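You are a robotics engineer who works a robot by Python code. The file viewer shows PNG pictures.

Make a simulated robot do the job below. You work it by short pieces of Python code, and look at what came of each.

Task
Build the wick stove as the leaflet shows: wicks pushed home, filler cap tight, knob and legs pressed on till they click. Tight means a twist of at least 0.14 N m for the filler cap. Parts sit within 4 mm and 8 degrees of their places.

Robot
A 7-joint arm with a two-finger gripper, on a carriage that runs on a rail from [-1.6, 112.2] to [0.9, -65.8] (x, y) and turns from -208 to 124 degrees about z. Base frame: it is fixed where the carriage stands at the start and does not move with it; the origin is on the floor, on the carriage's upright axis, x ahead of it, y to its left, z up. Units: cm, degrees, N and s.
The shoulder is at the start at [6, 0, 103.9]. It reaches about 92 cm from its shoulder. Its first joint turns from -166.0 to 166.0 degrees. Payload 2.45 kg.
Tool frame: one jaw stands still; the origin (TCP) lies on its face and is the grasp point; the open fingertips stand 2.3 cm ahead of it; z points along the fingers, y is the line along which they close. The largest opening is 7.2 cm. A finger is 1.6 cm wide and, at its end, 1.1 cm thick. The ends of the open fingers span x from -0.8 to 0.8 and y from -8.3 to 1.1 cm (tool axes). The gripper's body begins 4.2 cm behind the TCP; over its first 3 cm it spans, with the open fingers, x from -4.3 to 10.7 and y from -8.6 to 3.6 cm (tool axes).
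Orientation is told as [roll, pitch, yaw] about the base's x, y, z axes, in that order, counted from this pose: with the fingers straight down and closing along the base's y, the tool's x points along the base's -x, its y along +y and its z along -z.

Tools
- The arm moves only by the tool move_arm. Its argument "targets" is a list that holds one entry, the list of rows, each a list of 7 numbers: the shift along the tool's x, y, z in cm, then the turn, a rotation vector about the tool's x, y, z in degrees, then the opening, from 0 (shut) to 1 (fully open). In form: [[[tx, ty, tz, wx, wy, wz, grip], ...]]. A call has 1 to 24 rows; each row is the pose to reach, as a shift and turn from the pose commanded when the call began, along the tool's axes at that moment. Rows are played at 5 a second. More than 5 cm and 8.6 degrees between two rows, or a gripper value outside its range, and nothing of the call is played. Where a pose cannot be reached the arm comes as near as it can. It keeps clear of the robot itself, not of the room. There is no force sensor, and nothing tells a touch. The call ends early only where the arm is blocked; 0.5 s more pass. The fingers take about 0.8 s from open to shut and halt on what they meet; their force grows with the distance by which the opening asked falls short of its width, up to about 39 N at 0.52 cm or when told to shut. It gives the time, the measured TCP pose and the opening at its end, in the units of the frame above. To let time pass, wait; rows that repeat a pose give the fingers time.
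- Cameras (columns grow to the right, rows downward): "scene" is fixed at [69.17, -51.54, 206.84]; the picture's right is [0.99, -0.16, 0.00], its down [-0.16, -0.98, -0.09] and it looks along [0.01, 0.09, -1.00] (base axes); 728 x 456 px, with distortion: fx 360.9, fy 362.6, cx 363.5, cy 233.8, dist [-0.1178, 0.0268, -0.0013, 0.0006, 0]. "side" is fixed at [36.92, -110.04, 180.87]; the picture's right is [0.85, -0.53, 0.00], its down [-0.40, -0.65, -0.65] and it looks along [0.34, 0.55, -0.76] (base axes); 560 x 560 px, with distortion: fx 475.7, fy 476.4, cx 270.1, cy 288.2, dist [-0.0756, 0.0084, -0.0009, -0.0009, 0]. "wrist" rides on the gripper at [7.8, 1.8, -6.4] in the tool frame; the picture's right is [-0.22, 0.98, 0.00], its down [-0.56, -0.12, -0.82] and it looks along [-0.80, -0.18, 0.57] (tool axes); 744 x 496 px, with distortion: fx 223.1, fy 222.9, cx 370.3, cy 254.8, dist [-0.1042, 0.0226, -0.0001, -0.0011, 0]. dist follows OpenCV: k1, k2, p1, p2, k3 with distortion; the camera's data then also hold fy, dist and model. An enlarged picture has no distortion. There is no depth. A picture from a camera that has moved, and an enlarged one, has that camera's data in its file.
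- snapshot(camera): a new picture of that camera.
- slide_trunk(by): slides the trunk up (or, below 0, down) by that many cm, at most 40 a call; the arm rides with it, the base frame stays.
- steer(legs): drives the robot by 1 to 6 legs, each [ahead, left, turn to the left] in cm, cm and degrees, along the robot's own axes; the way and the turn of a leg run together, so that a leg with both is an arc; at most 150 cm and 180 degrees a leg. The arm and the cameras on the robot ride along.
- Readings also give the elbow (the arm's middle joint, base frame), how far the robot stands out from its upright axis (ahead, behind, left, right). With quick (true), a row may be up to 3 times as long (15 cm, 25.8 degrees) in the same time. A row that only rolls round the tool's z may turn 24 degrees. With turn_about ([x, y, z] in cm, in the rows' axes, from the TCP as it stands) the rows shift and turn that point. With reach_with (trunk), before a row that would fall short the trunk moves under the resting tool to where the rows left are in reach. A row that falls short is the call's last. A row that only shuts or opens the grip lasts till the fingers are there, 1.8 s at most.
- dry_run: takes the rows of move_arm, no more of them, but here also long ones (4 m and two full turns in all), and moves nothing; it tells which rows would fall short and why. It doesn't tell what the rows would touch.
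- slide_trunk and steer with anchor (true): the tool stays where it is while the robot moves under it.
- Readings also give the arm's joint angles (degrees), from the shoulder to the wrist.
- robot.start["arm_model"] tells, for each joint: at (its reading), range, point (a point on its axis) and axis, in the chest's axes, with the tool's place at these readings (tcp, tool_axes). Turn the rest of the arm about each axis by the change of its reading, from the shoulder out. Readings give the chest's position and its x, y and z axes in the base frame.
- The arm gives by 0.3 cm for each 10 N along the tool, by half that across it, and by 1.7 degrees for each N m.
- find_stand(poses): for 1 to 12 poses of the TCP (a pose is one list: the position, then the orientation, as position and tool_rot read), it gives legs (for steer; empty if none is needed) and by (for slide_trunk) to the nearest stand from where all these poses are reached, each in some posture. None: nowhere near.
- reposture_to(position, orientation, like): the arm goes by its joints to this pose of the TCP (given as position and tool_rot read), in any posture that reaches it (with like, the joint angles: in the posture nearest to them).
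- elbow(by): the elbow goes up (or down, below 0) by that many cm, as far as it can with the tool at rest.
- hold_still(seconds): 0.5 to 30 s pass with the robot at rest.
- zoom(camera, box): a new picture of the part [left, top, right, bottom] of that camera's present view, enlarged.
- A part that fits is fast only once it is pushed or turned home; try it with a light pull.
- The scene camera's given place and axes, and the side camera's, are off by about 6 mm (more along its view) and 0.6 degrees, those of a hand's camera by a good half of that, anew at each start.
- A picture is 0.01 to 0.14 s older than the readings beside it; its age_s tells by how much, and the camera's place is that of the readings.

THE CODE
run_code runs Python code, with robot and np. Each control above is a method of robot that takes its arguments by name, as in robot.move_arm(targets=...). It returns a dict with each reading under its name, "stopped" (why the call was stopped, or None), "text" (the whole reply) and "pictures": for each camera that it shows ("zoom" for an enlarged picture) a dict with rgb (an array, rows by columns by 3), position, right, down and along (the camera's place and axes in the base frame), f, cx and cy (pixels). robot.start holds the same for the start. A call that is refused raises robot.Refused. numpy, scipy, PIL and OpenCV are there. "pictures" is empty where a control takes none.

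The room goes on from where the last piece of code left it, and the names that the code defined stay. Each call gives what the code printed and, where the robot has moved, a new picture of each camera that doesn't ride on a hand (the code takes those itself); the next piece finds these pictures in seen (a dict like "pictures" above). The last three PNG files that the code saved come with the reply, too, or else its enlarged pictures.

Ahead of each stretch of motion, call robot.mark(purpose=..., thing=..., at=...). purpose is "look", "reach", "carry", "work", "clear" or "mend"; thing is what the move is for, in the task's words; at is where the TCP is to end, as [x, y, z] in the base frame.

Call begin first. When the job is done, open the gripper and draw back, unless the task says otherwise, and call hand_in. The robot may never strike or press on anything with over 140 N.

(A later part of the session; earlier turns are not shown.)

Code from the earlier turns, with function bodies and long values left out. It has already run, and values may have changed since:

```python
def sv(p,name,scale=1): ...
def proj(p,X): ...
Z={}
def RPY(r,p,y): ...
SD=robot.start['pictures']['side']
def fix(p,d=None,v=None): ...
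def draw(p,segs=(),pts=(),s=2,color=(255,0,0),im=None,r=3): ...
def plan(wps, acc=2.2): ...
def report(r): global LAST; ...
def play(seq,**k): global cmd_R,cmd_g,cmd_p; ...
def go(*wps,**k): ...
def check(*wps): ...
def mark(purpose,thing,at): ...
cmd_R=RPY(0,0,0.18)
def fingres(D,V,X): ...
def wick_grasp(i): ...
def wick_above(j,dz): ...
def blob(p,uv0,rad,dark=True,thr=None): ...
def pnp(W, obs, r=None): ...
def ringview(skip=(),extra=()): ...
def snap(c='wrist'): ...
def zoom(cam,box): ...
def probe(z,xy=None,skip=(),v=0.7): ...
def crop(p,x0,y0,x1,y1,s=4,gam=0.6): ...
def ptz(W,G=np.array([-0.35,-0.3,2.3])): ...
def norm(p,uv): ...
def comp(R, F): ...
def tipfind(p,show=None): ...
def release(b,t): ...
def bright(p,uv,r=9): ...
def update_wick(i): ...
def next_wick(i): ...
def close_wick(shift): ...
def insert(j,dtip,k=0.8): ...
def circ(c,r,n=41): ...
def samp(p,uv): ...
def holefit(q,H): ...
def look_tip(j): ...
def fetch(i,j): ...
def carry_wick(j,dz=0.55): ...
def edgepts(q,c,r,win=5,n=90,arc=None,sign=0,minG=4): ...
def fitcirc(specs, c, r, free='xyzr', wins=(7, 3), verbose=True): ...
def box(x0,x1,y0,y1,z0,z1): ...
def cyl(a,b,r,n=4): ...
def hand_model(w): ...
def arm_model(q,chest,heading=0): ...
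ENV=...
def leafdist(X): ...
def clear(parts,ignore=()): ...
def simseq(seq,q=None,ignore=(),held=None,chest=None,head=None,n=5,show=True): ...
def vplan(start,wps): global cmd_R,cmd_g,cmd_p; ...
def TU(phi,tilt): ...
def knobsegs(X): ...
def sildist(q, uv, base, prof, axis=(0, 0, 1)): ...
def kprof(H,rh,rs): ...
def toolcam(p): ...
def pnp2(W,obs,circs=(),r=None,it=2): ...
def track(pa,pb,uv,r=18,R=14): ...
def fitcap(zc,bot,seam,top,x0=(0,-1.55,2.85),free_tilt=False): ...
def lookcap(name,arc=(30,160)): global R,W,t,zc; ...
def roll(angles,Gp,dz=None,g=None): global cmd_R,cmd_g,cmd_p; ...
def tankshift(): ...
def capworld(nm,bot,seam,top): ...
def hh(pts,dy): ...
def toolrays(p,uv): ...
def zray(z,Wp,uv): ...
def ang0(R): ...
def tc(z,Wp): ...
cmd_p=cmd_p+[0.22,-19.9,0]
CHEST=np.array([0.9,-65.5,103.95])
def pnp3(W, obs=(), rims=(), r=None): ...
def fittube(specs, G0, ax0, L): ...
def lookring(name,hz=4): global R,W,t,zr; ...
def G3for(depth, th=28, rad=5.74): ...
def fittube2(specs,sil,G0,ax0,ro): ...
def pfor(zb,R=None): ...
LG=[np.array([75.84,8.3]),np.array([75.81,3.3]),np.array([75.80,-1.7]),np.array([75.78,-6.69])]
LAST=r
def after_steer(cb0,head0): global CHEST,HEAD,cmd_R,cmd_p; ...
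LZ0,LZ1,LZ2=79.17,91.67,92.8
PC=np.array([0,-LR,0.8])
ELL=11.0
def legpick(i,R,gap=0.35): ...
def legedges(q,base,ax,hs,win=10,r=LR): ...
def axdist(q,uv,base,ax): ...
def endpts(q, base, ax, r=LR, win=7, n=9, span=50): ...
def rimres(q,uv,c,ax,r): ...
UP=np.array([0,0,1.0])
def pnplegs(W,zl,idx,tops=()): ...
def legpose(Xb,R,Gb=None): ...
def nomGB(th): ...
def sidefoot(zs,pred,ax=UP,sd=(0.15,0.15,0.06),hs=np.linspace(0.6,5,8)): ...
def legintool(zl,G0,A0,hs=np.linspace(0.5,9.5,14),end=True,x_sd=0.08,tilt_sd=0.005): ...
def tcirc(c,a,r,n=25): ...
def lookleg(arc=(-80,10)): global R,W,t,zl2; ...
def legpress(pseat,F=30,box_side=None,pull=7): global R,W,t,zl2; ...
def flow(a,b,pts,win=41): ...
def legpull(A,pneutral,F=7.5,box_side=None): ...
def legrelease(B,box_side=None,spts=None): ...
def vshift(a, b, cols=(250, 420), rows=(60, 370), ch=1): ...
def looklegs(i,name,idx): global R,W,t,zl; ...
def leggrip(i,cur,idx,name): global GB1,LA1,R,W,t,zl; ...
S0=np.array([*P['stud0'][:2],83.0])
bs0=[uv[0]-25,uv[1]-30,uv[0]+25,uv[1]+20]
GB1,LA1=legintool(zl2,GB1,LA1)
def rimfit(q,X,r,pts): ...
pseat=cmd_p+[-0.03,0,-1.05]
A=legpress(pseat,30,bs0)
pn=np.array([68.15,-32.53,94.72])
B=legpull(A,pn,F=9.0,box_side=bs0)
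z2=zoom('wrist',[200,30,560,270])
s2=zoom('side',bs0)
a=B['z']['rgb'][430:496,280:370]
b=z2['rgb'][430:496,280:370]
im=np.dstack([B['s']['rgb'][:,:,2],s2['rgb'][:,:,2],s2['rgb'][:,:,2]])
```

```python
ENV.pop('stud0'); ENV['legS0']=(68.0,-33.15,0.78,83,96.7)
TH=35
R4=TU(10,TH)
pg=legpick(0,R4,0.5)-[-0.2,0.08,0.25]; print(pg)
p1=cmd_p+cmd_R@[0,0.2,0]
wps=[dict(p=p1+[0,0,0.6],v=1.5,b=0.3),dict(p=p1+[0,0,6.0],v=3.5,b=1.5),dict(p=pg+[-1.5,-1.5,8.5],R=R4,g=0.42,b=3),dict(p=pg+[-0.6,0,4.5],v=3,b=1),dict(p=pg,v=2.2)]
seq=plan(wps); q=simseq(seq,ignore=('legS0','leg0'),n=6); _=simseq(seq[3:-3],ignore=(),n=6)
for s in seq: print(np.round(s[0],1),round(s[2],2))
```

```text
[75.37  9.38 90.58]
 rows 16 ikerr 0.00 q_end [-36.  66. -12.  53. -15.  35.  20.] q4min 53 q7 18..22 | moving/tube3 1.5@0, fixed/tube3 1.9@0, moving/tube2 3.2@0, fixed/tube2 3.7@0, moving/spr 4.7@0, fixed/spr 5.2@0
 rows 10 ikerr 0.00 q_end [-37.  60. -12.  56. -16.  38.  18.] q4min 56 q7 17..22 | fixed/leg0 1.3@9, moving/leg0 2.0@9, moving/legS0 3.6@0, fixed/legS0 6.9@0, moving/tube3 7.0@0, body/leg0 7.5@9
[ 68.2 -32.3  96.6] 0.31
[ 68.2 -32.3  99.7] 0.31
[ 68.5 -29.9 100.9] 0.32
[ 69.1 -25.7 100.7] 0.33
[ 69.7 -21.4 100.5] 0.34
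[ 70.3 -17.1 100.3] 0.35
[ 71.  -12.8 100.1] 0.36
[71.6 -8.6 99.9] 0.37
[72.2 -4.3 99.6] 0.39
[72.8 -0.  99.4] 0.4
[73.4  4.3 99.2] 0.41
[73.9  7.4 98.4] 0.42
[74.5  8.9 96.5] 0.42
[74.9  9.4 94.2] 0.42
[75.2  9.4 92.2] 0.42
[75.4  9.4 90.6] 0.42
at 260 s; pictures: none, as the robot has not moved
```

```python
play(seq[:2]); mark('reach','leg',pg); play(seq[2:])
W=snap(); zl=zoom('wrist',[200,10,560,250]); Z['leg0a']=zl; Z['leg0aW']=W
t,R=pnplegs(W,zl,[0]); cur=R.T@(np.array([*LG[0],LZ0+ELL])-t); print('leg grip point in tool',cur)
sv(draw(fix(zl),[circ([*LG[0],z],0.77) for z in (LZ0,LZ0+2,LZ1)],[],s=2,color=(0,255,255)),'zl.png'); sv(W,'w.png')
```

```text
t=260.6 cmd=[ 68.21 -32.32  99.71] err=[0.01 0.36 0.01] rot_err=[ 0.16 -0.09 -0.04] w=2.26 q=[-11.  39. -18.  90.  -8.  38.  19.] stop=None
t=263.7 cmd=[75.37  9.38 90.58] err=[-0.09  0.4   0.43] rot_err=[ 0.28 -0.16 -0.23] w=3.03 q=[-36.  66. -12.  52. -15.  35.  20.] stop=None
pnp rms=0.34 true-cmd [-0.11  0.2   0.43] rot [ 0.31 -0.16 -0.16]
leg grip point in tool [ 0.19 -1.37  0.88]
at 264 s; pictures: scene, side, zl.png, w.png
```

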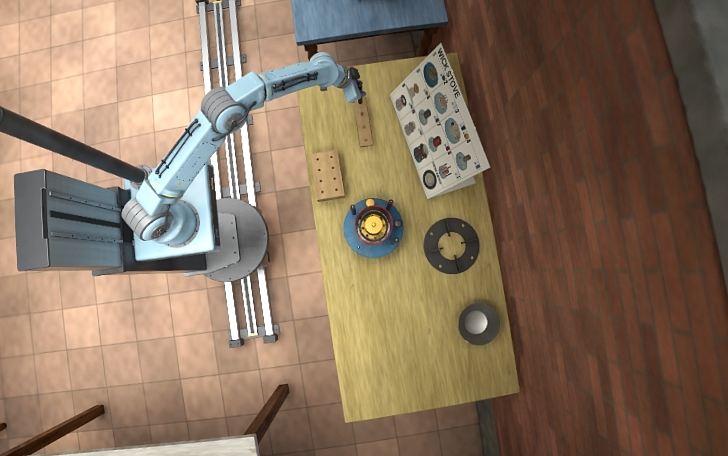

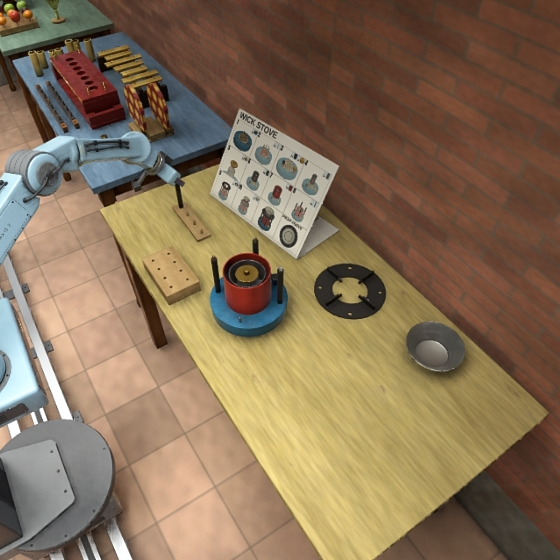

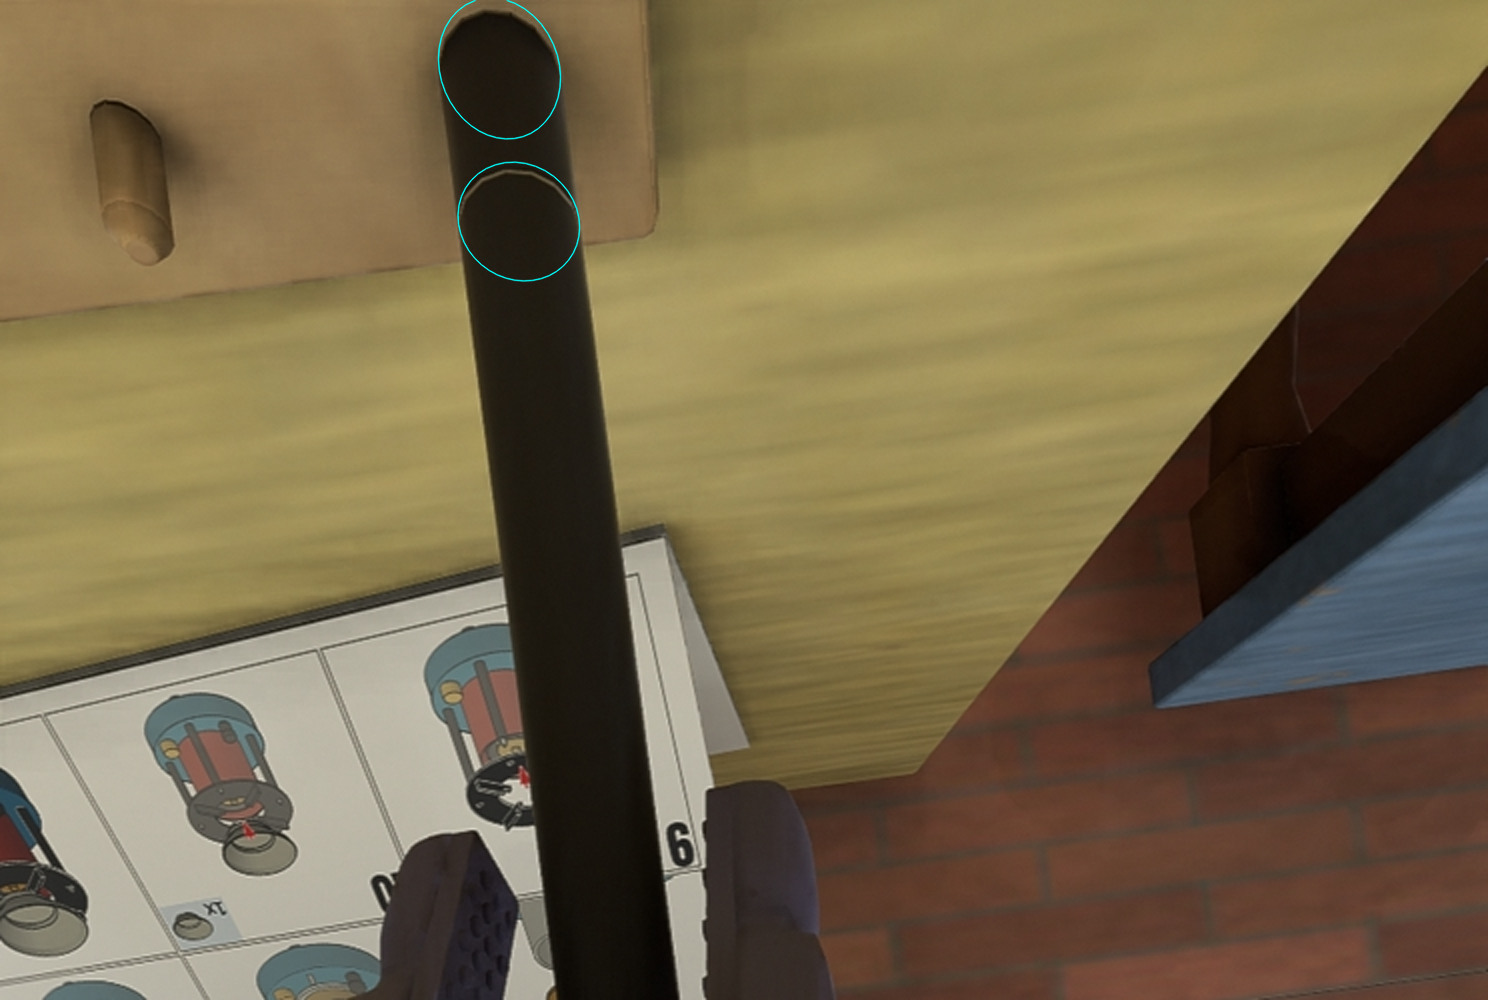

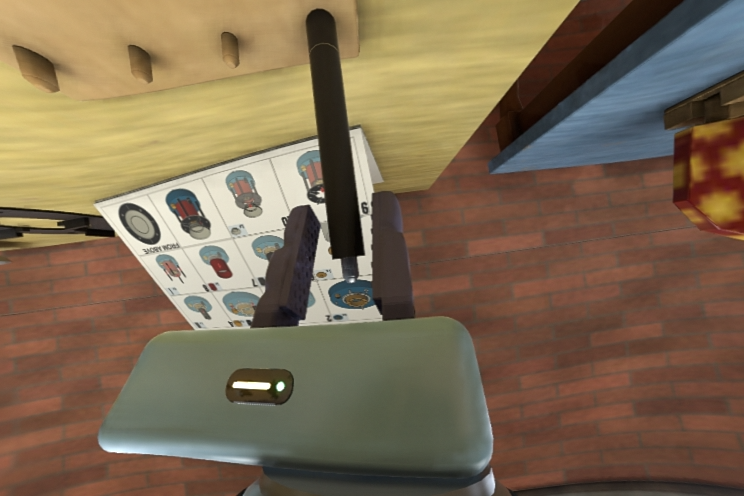

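```python
BL=[180,0,600,280]
zl=zoom('wrist',BL); Z['leg0a']=zl
t,R=pnplegs(W,zl,[0]); cur=R.T@(np.array([*LG[0],LZ0+ELL])-t); print('leg grip point in tool',cur)
sv(draw(fix(zl),[circ([*LG[0],z],0.77) for z in (LZ0,LZ0+2,LZ1)],[],s=2,color=(0,255,255)),'zl.png')
```

```text
pnp rms=0.19 true-cmd [-0.18  0.21  0.37] rot [ 0.32 -0.15 -0.17]
leg grip point in tool [ 0.1  -1.39  0.87]
at 264 s; pictures: zl.png
```

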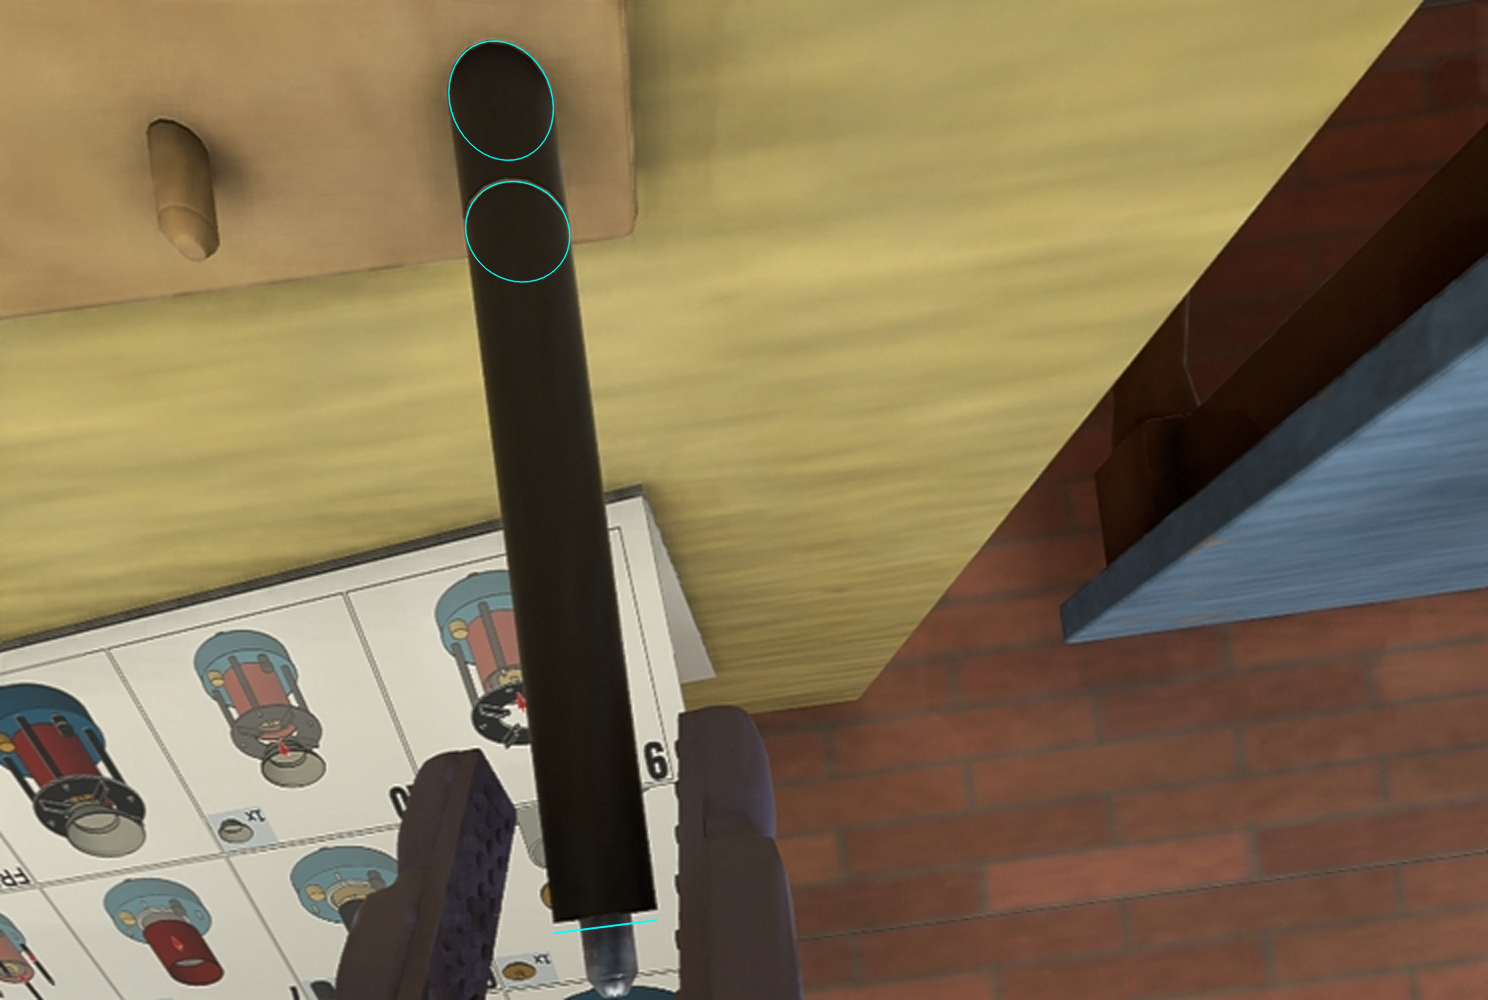

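```python
cur=np.array([0.15,-1.39,0.95])
pg=cmd_p+cmd_R@(cur-PC-[0,-0.02,0])
play([(pg,cmd_R,0.32),(pg,cmd_R,0.0),(pg,cmd_R,0.0)])
W=snap(); zl=zoom('wrist',BL); Z['leg0b']=zl; Z['leg0bW']=W
t,R=pnplegs(W,zl,[0]); GB1,LA1=legintool(zl,R.T@(np.array([*LG[0],LZ0])-t),R.T@UP)
q=toolcam(zl); e1=np.cross(LA1,[0,1,0]); e1/=np.linalg.norm(e1); e2=np.cross(LA1,e1); a=np.linspace(0,2*np.pi,41)
ring=lambda s: GB1+LA1*s+0.78*(np.outer(np.cos(a),e1)+np.outer(np.sin(a),e2))
sv(draw(q,[ring(0),ring(2),ring(12.5)],[],s=2,color=(0,255,255)),'zl.png')
```

```text
t=264.8 cmd=[75.44  8.77 90.37] err=[-0.07  0.29  0.47] rot_err=[ 0.36 -0.14 -0.07] w=1.49 q=[-36.  65. -12.  54. -15.  34.  20.] stop=None
pnp rms=0.31 true-cmd [-0.13  0.15  0.4 ] rot [ 0.31 -0.14 -0.08]
leg in tool: foot [ 6.3  -0.75  9.72] axis [-0.58  0.   -0.82] r 0.776 n 28 9 rms 0.23
at 265 s; pictures: scene, side, zl.png
```

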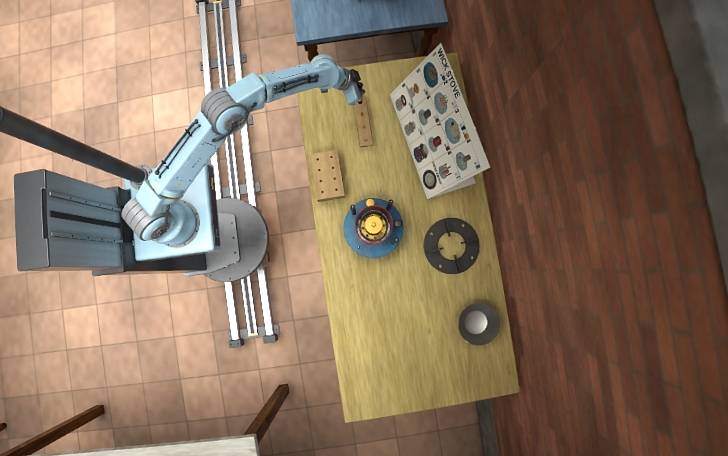

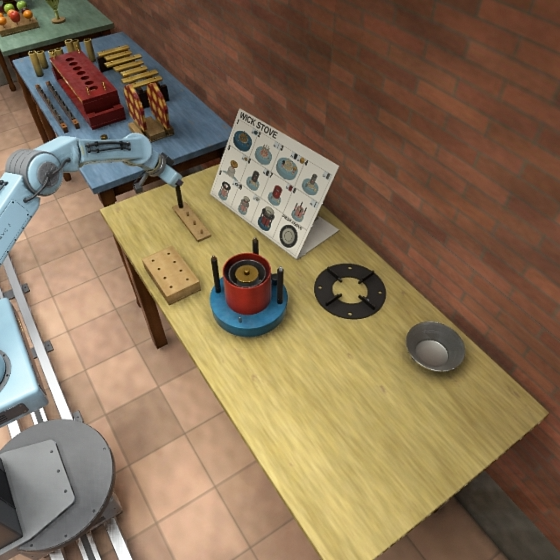

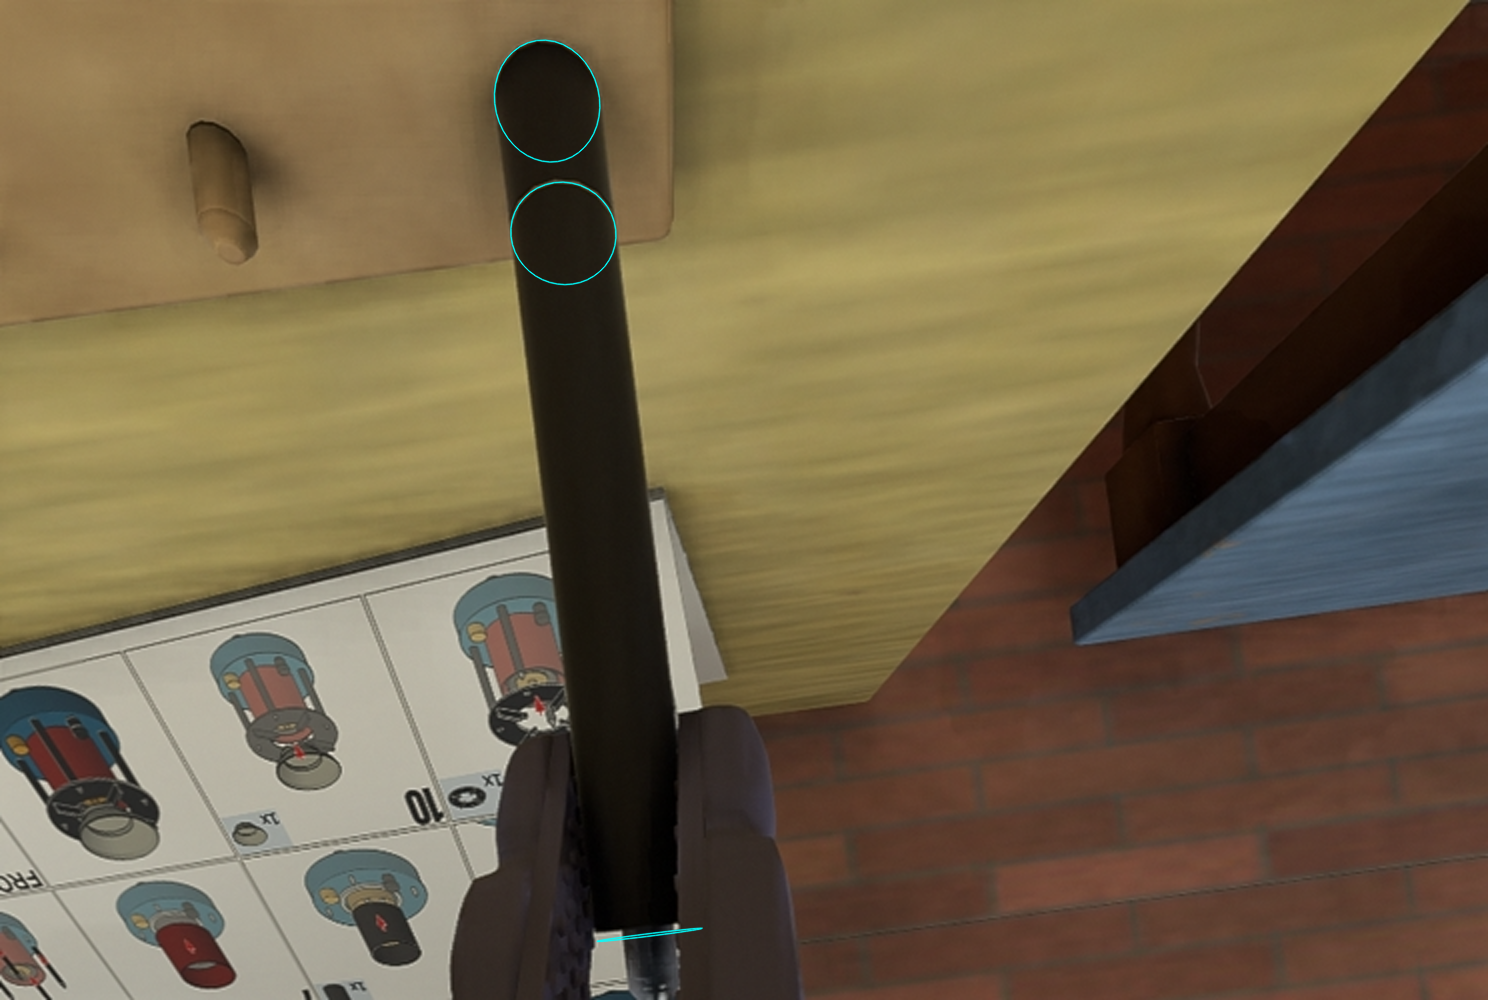

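```python
ENV.pop('leg0',None)
held=np.vstack(cyl(GB1,GB1+LA1*8,0.78,9))
def hook(foot,phi,al): R=TU(phi,TH+al); return dict(p=legpose(foot,R,GB1),R=R)
p0=cmd_p.copy()
w1=[dict(p=p0+[0,0,3.6],v=1.8,b=0.4),dict(p=p0+[0,-2.5,13],v=4.6,b=5),dict(**hook([80,-15,100],0,12))]
seq1=plan(w1); q=simseq(seq1[3:],held=held,n=5)
for s in seq1: print(np.round(s[0]+s[1]@GB1,1),end=' ')
print()
# ride
for dy in (-10,-20,-30,-36.9):
    simseq([(seq1[-1][0]+[0.4*dy/-36.9,dy,0],seq1[-1][1],0.2)],q=q,held=held,chest=CHEST+[0.4*dy/-36.9,dy,0],n=3)
sv_p,sv_R=cmd_p.copy(),cmd_R.copy()
cmd_p=seq1[-1][0]+[0.43,-36.9,0]; cmd_R=seq1[-1][1]; C2=CHEST+[0.43,-36.9,0]
PANC=np.array([105.67,-77.19]); u=PANC-(C2[:2]+[6,0]); u/=np.linalg.norm(u); ph_=np.degrees(np.arctan2(u[1],u[0])); print(ph_)
try:
    w2=[dict(**hook([88,-65,97],ph_/2,22),b=6),dict(**hook([*(PANC-u*6.3),85.5],ph_,33),v=4.6,b=1),dict(**hook([*(PANC-u*4.6),81.2],ph_,33),v=1.5)]
    seq2=plan(w2); q2=simseq(seq2,q=q,held=held,chest=C2,ignore=(('held','pan'),),n=6)
finally:
    cmd_p,cmd_R=sv_p,sv_R
```

```text
rows 8 ikerr 0.00 q_end [-22.  39. -13.  76. -13.  23.  15.] q4min 54 q7 13..15 | held/stand 8.7@0, held/table 9.8@0, held/leaflet 14.5@0, held/legS1 16.9@7, fixed/stand 17.9@0
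[76.   8.1 80.4] [76.   8.1 82. ] [76.   7.6 84.1] [76.   6.6 87.8] [76.2  4.7 91.1] [76.8  1.6 93.3] [77.5 -2.3 94.9] [78.3 -6.2 96.5] [ 79.1 -10.2  98.1] [ 79.7 -13.5  99.4] [ 80. -15. 100.] 
 rows 1 ikerr 0.00 q_end [-22.  39. -13.  76. -13.  23.  15.] q4min 76 q7 15..15 | held/legS1 7.3@0, held/tube3 10.7@0, held/tube2 12.5@0
 rows 1 ikerr 0.00 q_end [-22.  39. -13.  76. -13.  23.  15.] q4min 76 q7 15..15 | held/legS1 3.2@0, held/tube3 6.4@0, held/tube2 7.7@0
 rows 1 ikerr 0.00 q_end [-22.  39. -13.  76. -13.  23.  15.] q4min 76 q7 15..15 | held/legS2 3.1@0, held/tube3 6.6@0, held/tube2 8.0@0
 rows 1 ikerr 0.00 q_end [-22.  39. -13.  76. -13.  23.  15.] q4min 76 q7 15..15 | held/legS2 6.2@0, held/tube3 9.9@0, held/tube2 11.4@0
-6.7270014096857
 rows 12 ikerr 0.00 q_end [ 5. 79. -5. 37. -9. -5. 16.] q4min 37 q7 15..17 | held/table 2.8@11, cam/table 4.8@11, moving/pan 6.9@11, fixed/pan 6.9@11, held/legS2 7.8@0, fixed/table 11.1@11
at 265 s; pictures: none, as the robot has not moved
```

```python
mark('carry','leg',hook([*(PANC-u*4.6),81.2],ph_,33)['p'])
play(seq1)
cb0=np.array(LAST['chest position']); ax=LAST['chest axes'][0]; head0=np.degrees(np.arctan2(ax[1],ax[0]))
r=robot.steer(legs=[[0.5,-36.9,0]]); print(r['text']); report(r); after_steer(cb0,head0); print(CHEST, LAST['chest position'])
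```

```text
t=267.4 cmd=[ 77.19 -14.25 111.24] err=[-0.11  0.18  0.17] rot_err=[ 0.54 -0.2  -0.11] w=1.49 q=[-22.  38. -13.  76. -13.  23.  15.] stop=None
time_s: 270.1
position: [77.84, -51.41, 111.35]
tool_rot: [0.7, -47.1, -1.1]
gripper_width: 1.49
joint angles: [-21.8, 38.6, -13.2, 76.2, -12.8, 23.2, 14.9]
elbow: [33.43, -55.9, 133.41]
trunk travel left (down, up): [-52.2, 6.8]
robot x, y, heading: [0.52, -65.41, -0.0]
stands out: [79.0, 22.8, 198.9, 21.9]
chest position: [0.98, -65.45, 103.91]
chest axes: [[1.0, -0.0058, -0.0002], [0.0058, 1.0, -0.0001], [0.0002, 0.0001, 1.0]]
t=270.1 cmd=[ 77.19 -14.25 111.24] err=[  0.65 -37.16   0.11] rot_err=[ 0.48 -0.1  -0.59] w=1.49 q=[-22.  39. -13.  76. -13.  23.  15.] stop=None
cmd [ 77.75 -51.64 111.24] err [0.09 0.23 0.11] head -0.3323117948863778
[  0.98 -65.45 103.95] [0.98, -65.45, 103.91]
at 270 s; pictures: scene, side
```

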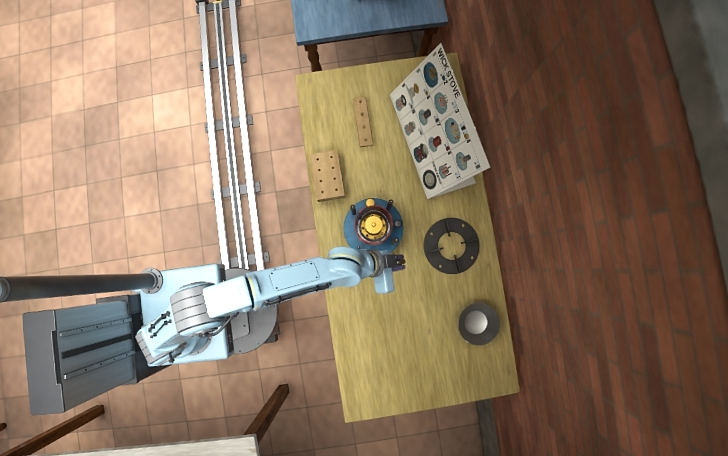

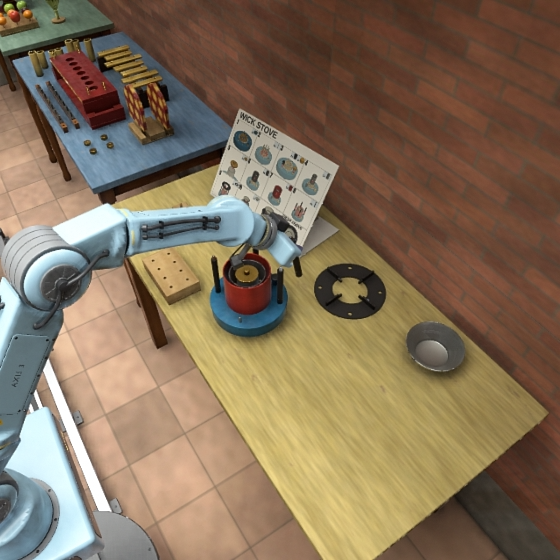

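```python
print(robot.find_stand(poses=[[99.0,-76.4,82.0,0,-45,-7]])['text'])
print(robot.find_stand(poses=[[102.1,-56.3,81.0,0,-25,6.5]])['text'])
w2=[dict(**hook([88,-65,97],ph_/2,22),b=6),dict(**hook([*(PANC-u*6.3),85.5],ph_,33),v=4.6,b=1),dict(**hook([*(PANC-u*4.6),81.2],ph_,33),v=1.5)]
check(*w2)
q2=simseq(plan(w2),held=held,ignore=(('held','pan'),),n=6)
print([ (j['range']) for j in robot.start['arm_model']['joints']] if 'joints' in robot.start['arm_model'] else robot.start['arm_model'])
W=snap(); sv(W,'w.png',1.5)
```

```text
legs: None
by: None
legs: None
by: None
12 rows; every row is in reach
 rows 12 ikerr 0.00 q_end [ 5. 78. -4. 38. -9. -5. 16.] q4min 38 q7 14..17 | held/table 2.8@11, cam/table 4.8@11, moving/pan 6.9@11, fixed/pan 6.9@11, held/legS2 8.3@0, fixed/table 11.1@11
{'at': [47.8, 13.08, -33.07, 111.27, -10.28, 68.03, -103.31], 'range': [[-164.0, 164.0], [-84.0, 118.0], [-147.0, 147.0], [2.0, 147.0], [-164.0, 164.0], [-164.0, 164.0], [-172.0, 172.0]], 'point': [[6.0, 0.0, -16.84], [6.0, 0.0, 0.0], [7.85, -2.04, 11.86], [12.72, -10.52, 38.81], [14.28, -21.22, 36.52], [16.03, -39.83, 24.84], [16.03, -39.84, 17.84]], 'axis': [[0.0, 0.0, -1.0], [0.7408, 0.6717, 0.0], [0.152, -0.1677, 0.9741], [0.9778, 0.1691, -0.1235], [0.0791, -0.8442, -0.5301], [0.8427, -0.1995, -0.5], [0.0, -0.0006, -1.0]], 'slides': [False, False, False, False, False, False, False], 'tcp': [16.03, -39.84, 6.68], 'tool_axes': [[-1.0, -0.0001, 0.0], [-0.0001, 1.0, -0.0006], [0.0, -0.0006, -1.0]]}
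at 270 s; pictures: scene, side, w.png
```

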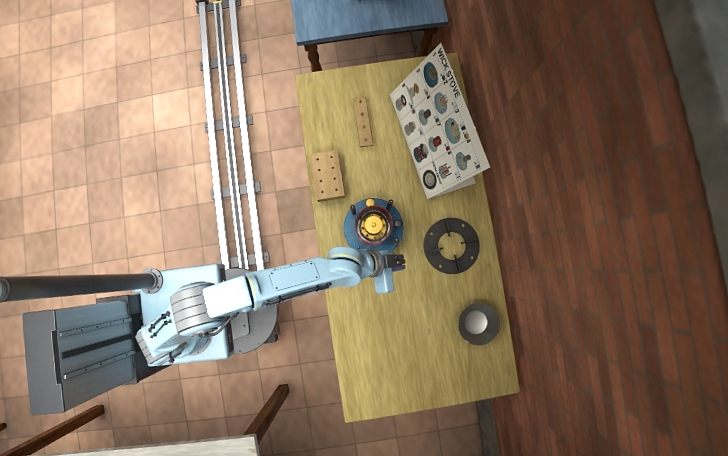

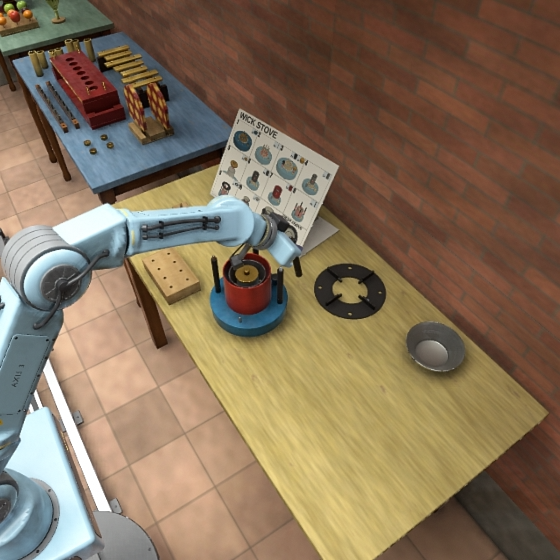

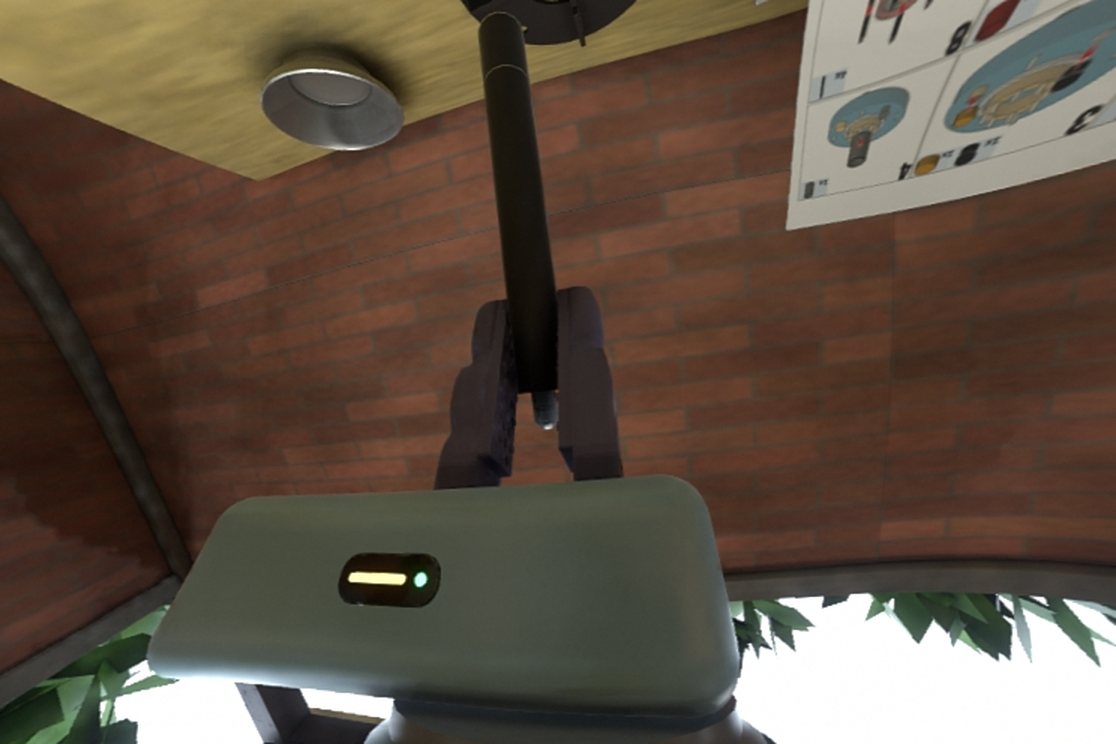

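```python
mark('reach','pan',w2[-1]['p'])
go(*w2)
W=snap(); zl=zoom('wrist',BL); Z['pan1']=zl; Z['pan1W']=W
uv=proj(fix(SD),[[102,-77,82]])[0]; bp=[uv[0]-45,uv[1]-50,uv[0]+45,uv[1]+40]; zs=zoom('side',bp)
t=np.array(LAST['position']); R=RPY(*LAST['tool_rot']); print('foot',t+R@GB1)
sv(zl,'a.png',1.5); sv(zs,'b.png',1.5)
```

```text
t=273.5 cmd=[ 94.59 -75.13  90.69] err=[-0.04  0.44 -0.16] rot_err=[ 0.3  -0.04 -0.23] w=1.49 q=[ 4. 78. -6. 38. -7. -5. 16.] stop=None
foot [101.07 -76.19  81.04]
at 273 s; pictures: scene, side, a.png, b.png
```

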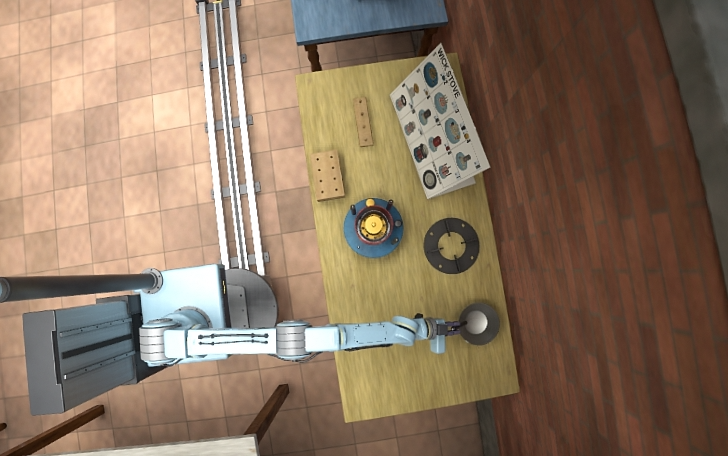

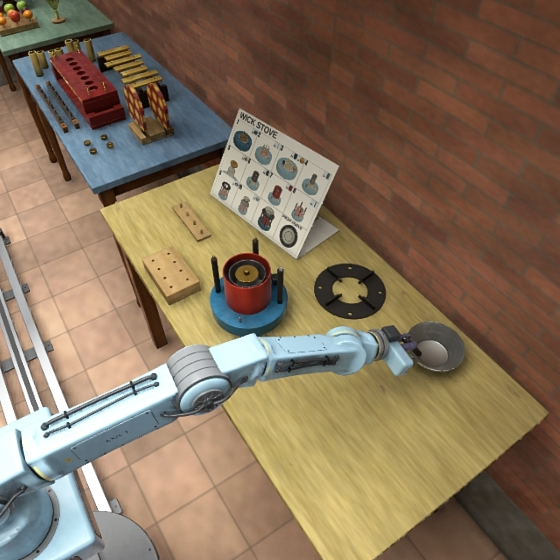

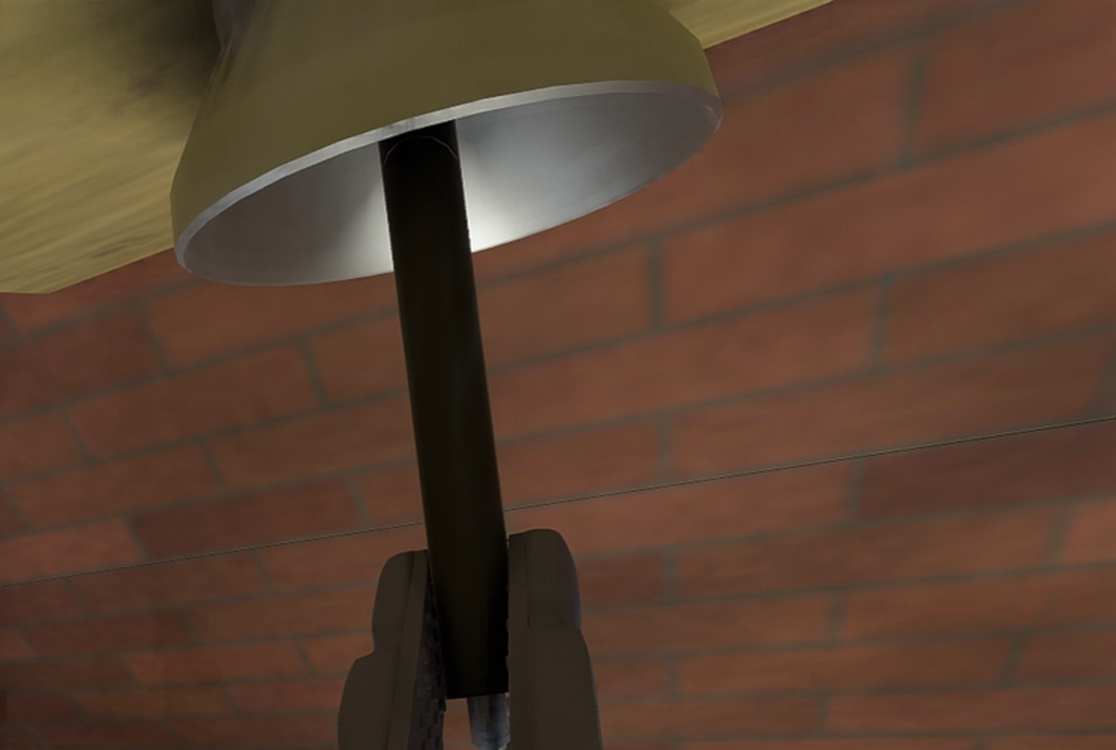

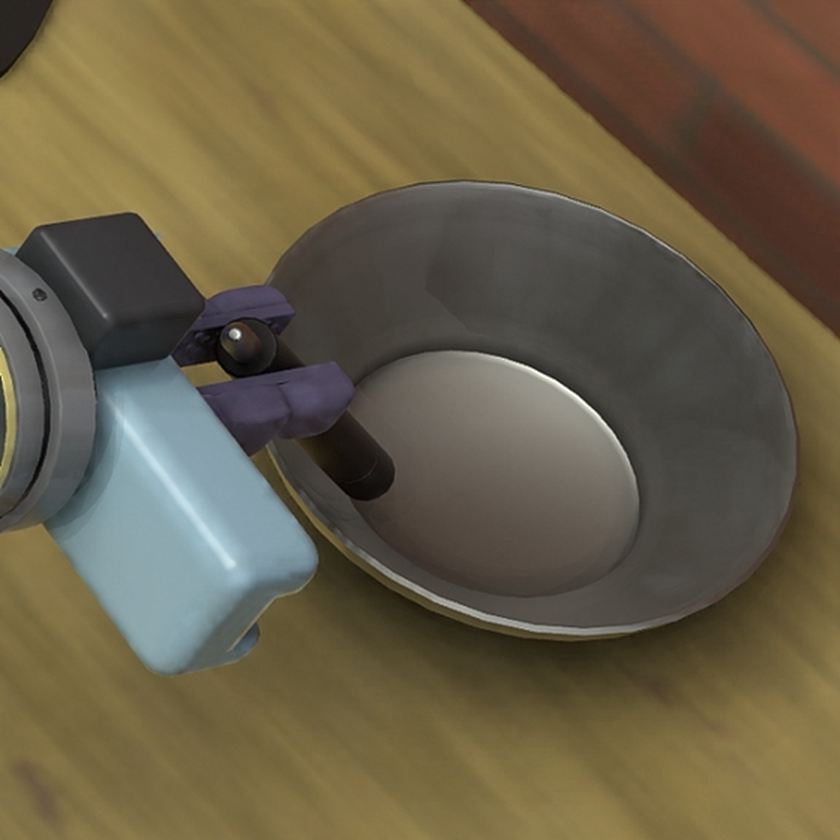

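```python
pe=cmd_p+[-11.8,-1.2,0.1]
mark('work','pan',pe)
go(dict(p=cmd_p+[-1.5,-0.15,0],v=0.75),dict(p=pe,v=1.4))
W=snap(); zl=zoom('wrist',BL); Z['pan2']=zl; Z['pan2W']=W
uv=proj(fix(SD),[[92,-77,82]])[0]; bp=[uv[0]-45,uv[1]-50,uv[0]+45,uv[1]+40]; zs=zoom('side',bp)
t=np.array(LAST['position']); R=RPY(*LAST['tool_rot']); print('foot',t+R@GB1)
G2,A2=legintool(zl,GB1,LA1,hs=np.linspace(3,9.5,12),end=False)
sv(zl,'a.png',1.5); sv(zs,'b.png',1.5)
```

```text
t=275.8 cmd=[ 82.79 -76.33  90.79] err=[-0.03  0.42 -0.07] rot_err=[ 0.32 -0.14 -0.14] w=1.49 q=[  3.  60.  -8.  83.   4. -36.  20.] stop=None
foot [ 89.3  -77.4   81.24]
leg in tool: foot [ 6.3  -0.76  9.72] axis [-0.58  0.   -0.82] r 0.774 n 24 0 rms 0.48
at 276 s; pictures: scene, side, a.png, b.png
```

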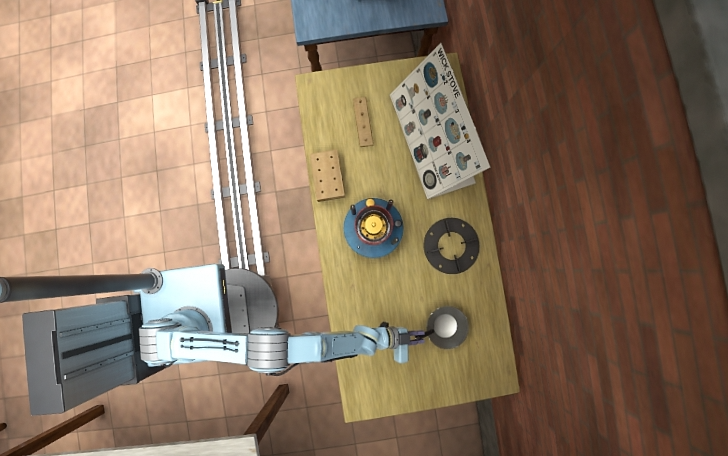

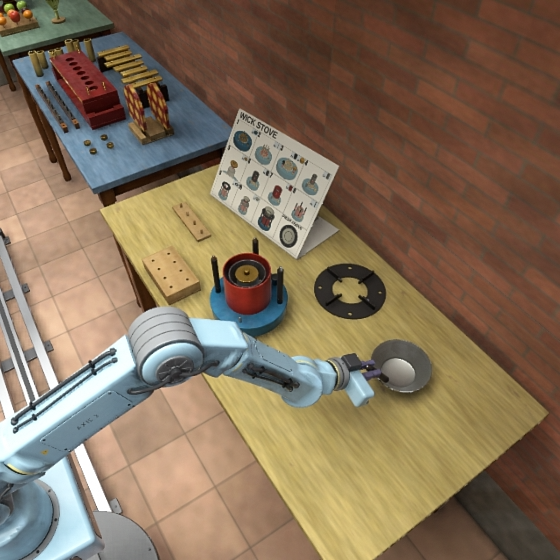

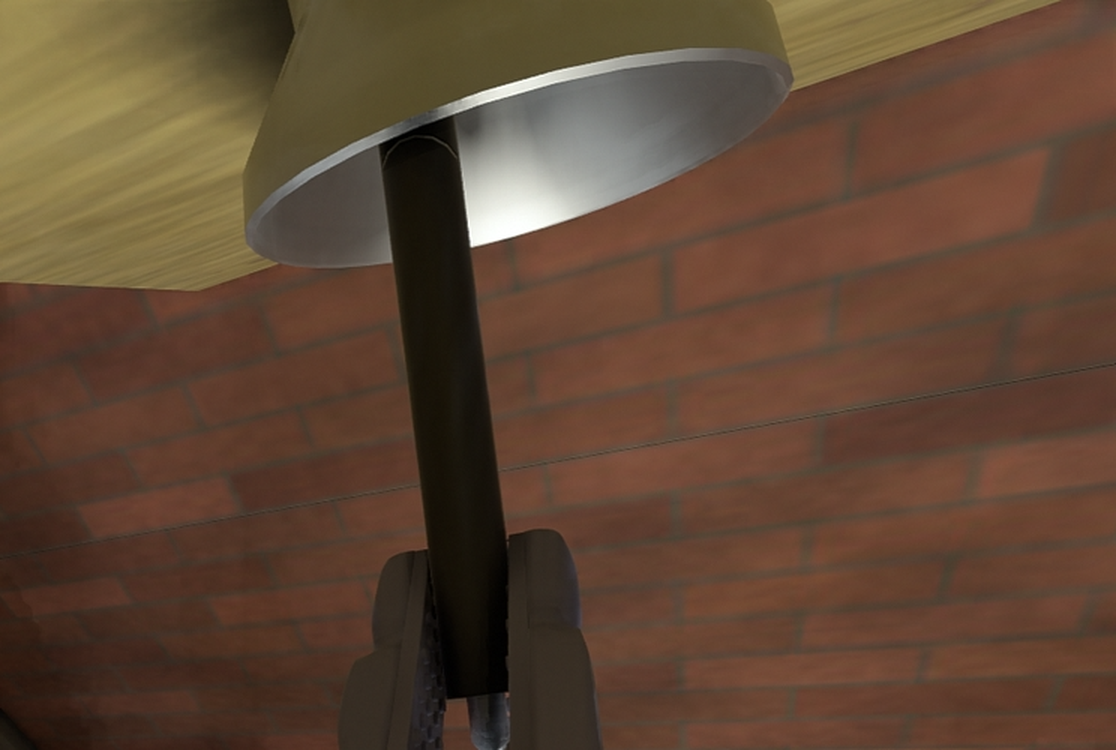

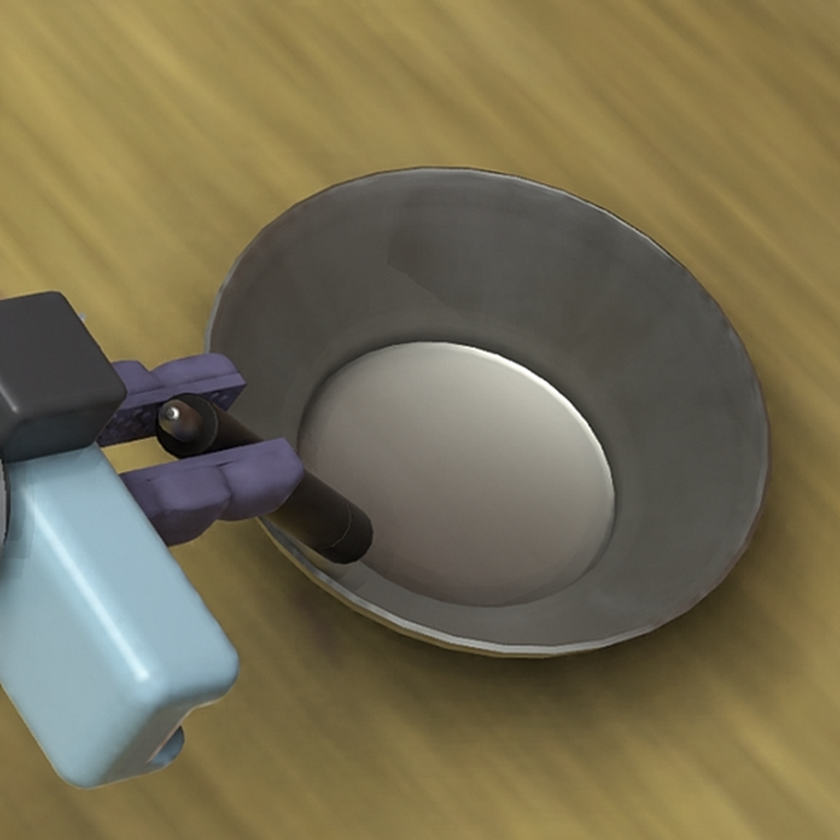

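```python
zsc=zoom('scene',[415,300,485,355]); 
GC=np.array([101.28,-48.97]); d=np.array([np.cos(np.radians(213)),np.sin(np.radians(213))])
fg=np.array([*(GC+4.4*d),78.62])
f0=cmd_p+cmd_R@GB1
w3=[dict(p=cmd_p+[0.9,0,1.2],v=2,b=0.5),dict(p=cmd_p+[1.2,1,5.0],v=4,b=2),dict(**hook(fg+[-1.0,-1.5,5.5],13,24),b=2.5),dict(**hook(fg+[-0.2,0,1.5],13,24),v=2.5,b=0.5),dict(**hook(fg,13,24),v=1.2)]
ENV['pan']=(94.6,-76.6,7.3,78.02,82.5)
seq=plan(w3); q=simseq(seq[2:],held=held,ignore=(('held','grate'),),n=8); check(*w3)
for s in seq: print(np.round(s[0]+s[1]@GB1,1),end=' ')
sv(draw(fix(zsc),[circ([94.6,-76.6,82.5],7.25)],[],s=2,color=(0,255,255)),'a.png')
```

```text
 rows 9 ikerr 0.00 q_end [ -4.  77.  14.  40. -25.   6.   8.] q4min 40 q7 8..19 | held/table 0.3@8, held/pan 2.8@1, cam/tank 2.9@8, w7/legS2 4.6@7, w6/legS2 4.6@8, cam/legS2 4.7@7, flange/legS2 4.8@7, cam/table 4.9@8
11 rows; every row is in reach
[ 90.2 -77.8  82.8] [ 90.5 -76.7  85.5] [ 91.5 -72.9  85.9] [ 92.7 -68.4  85.5] [ 93.9 -63.9  85.1] [ 95.  -59.4  84.7] [ 96.1 -55.   84.3] [ 96.7 -52.8  83.1] [ 97.2 -51.8  81.2] [ 97.4 -51.4  79.7] [ 97.6 -51.4  78.6]
at 276 s; pictures: scene, side, a.png
```

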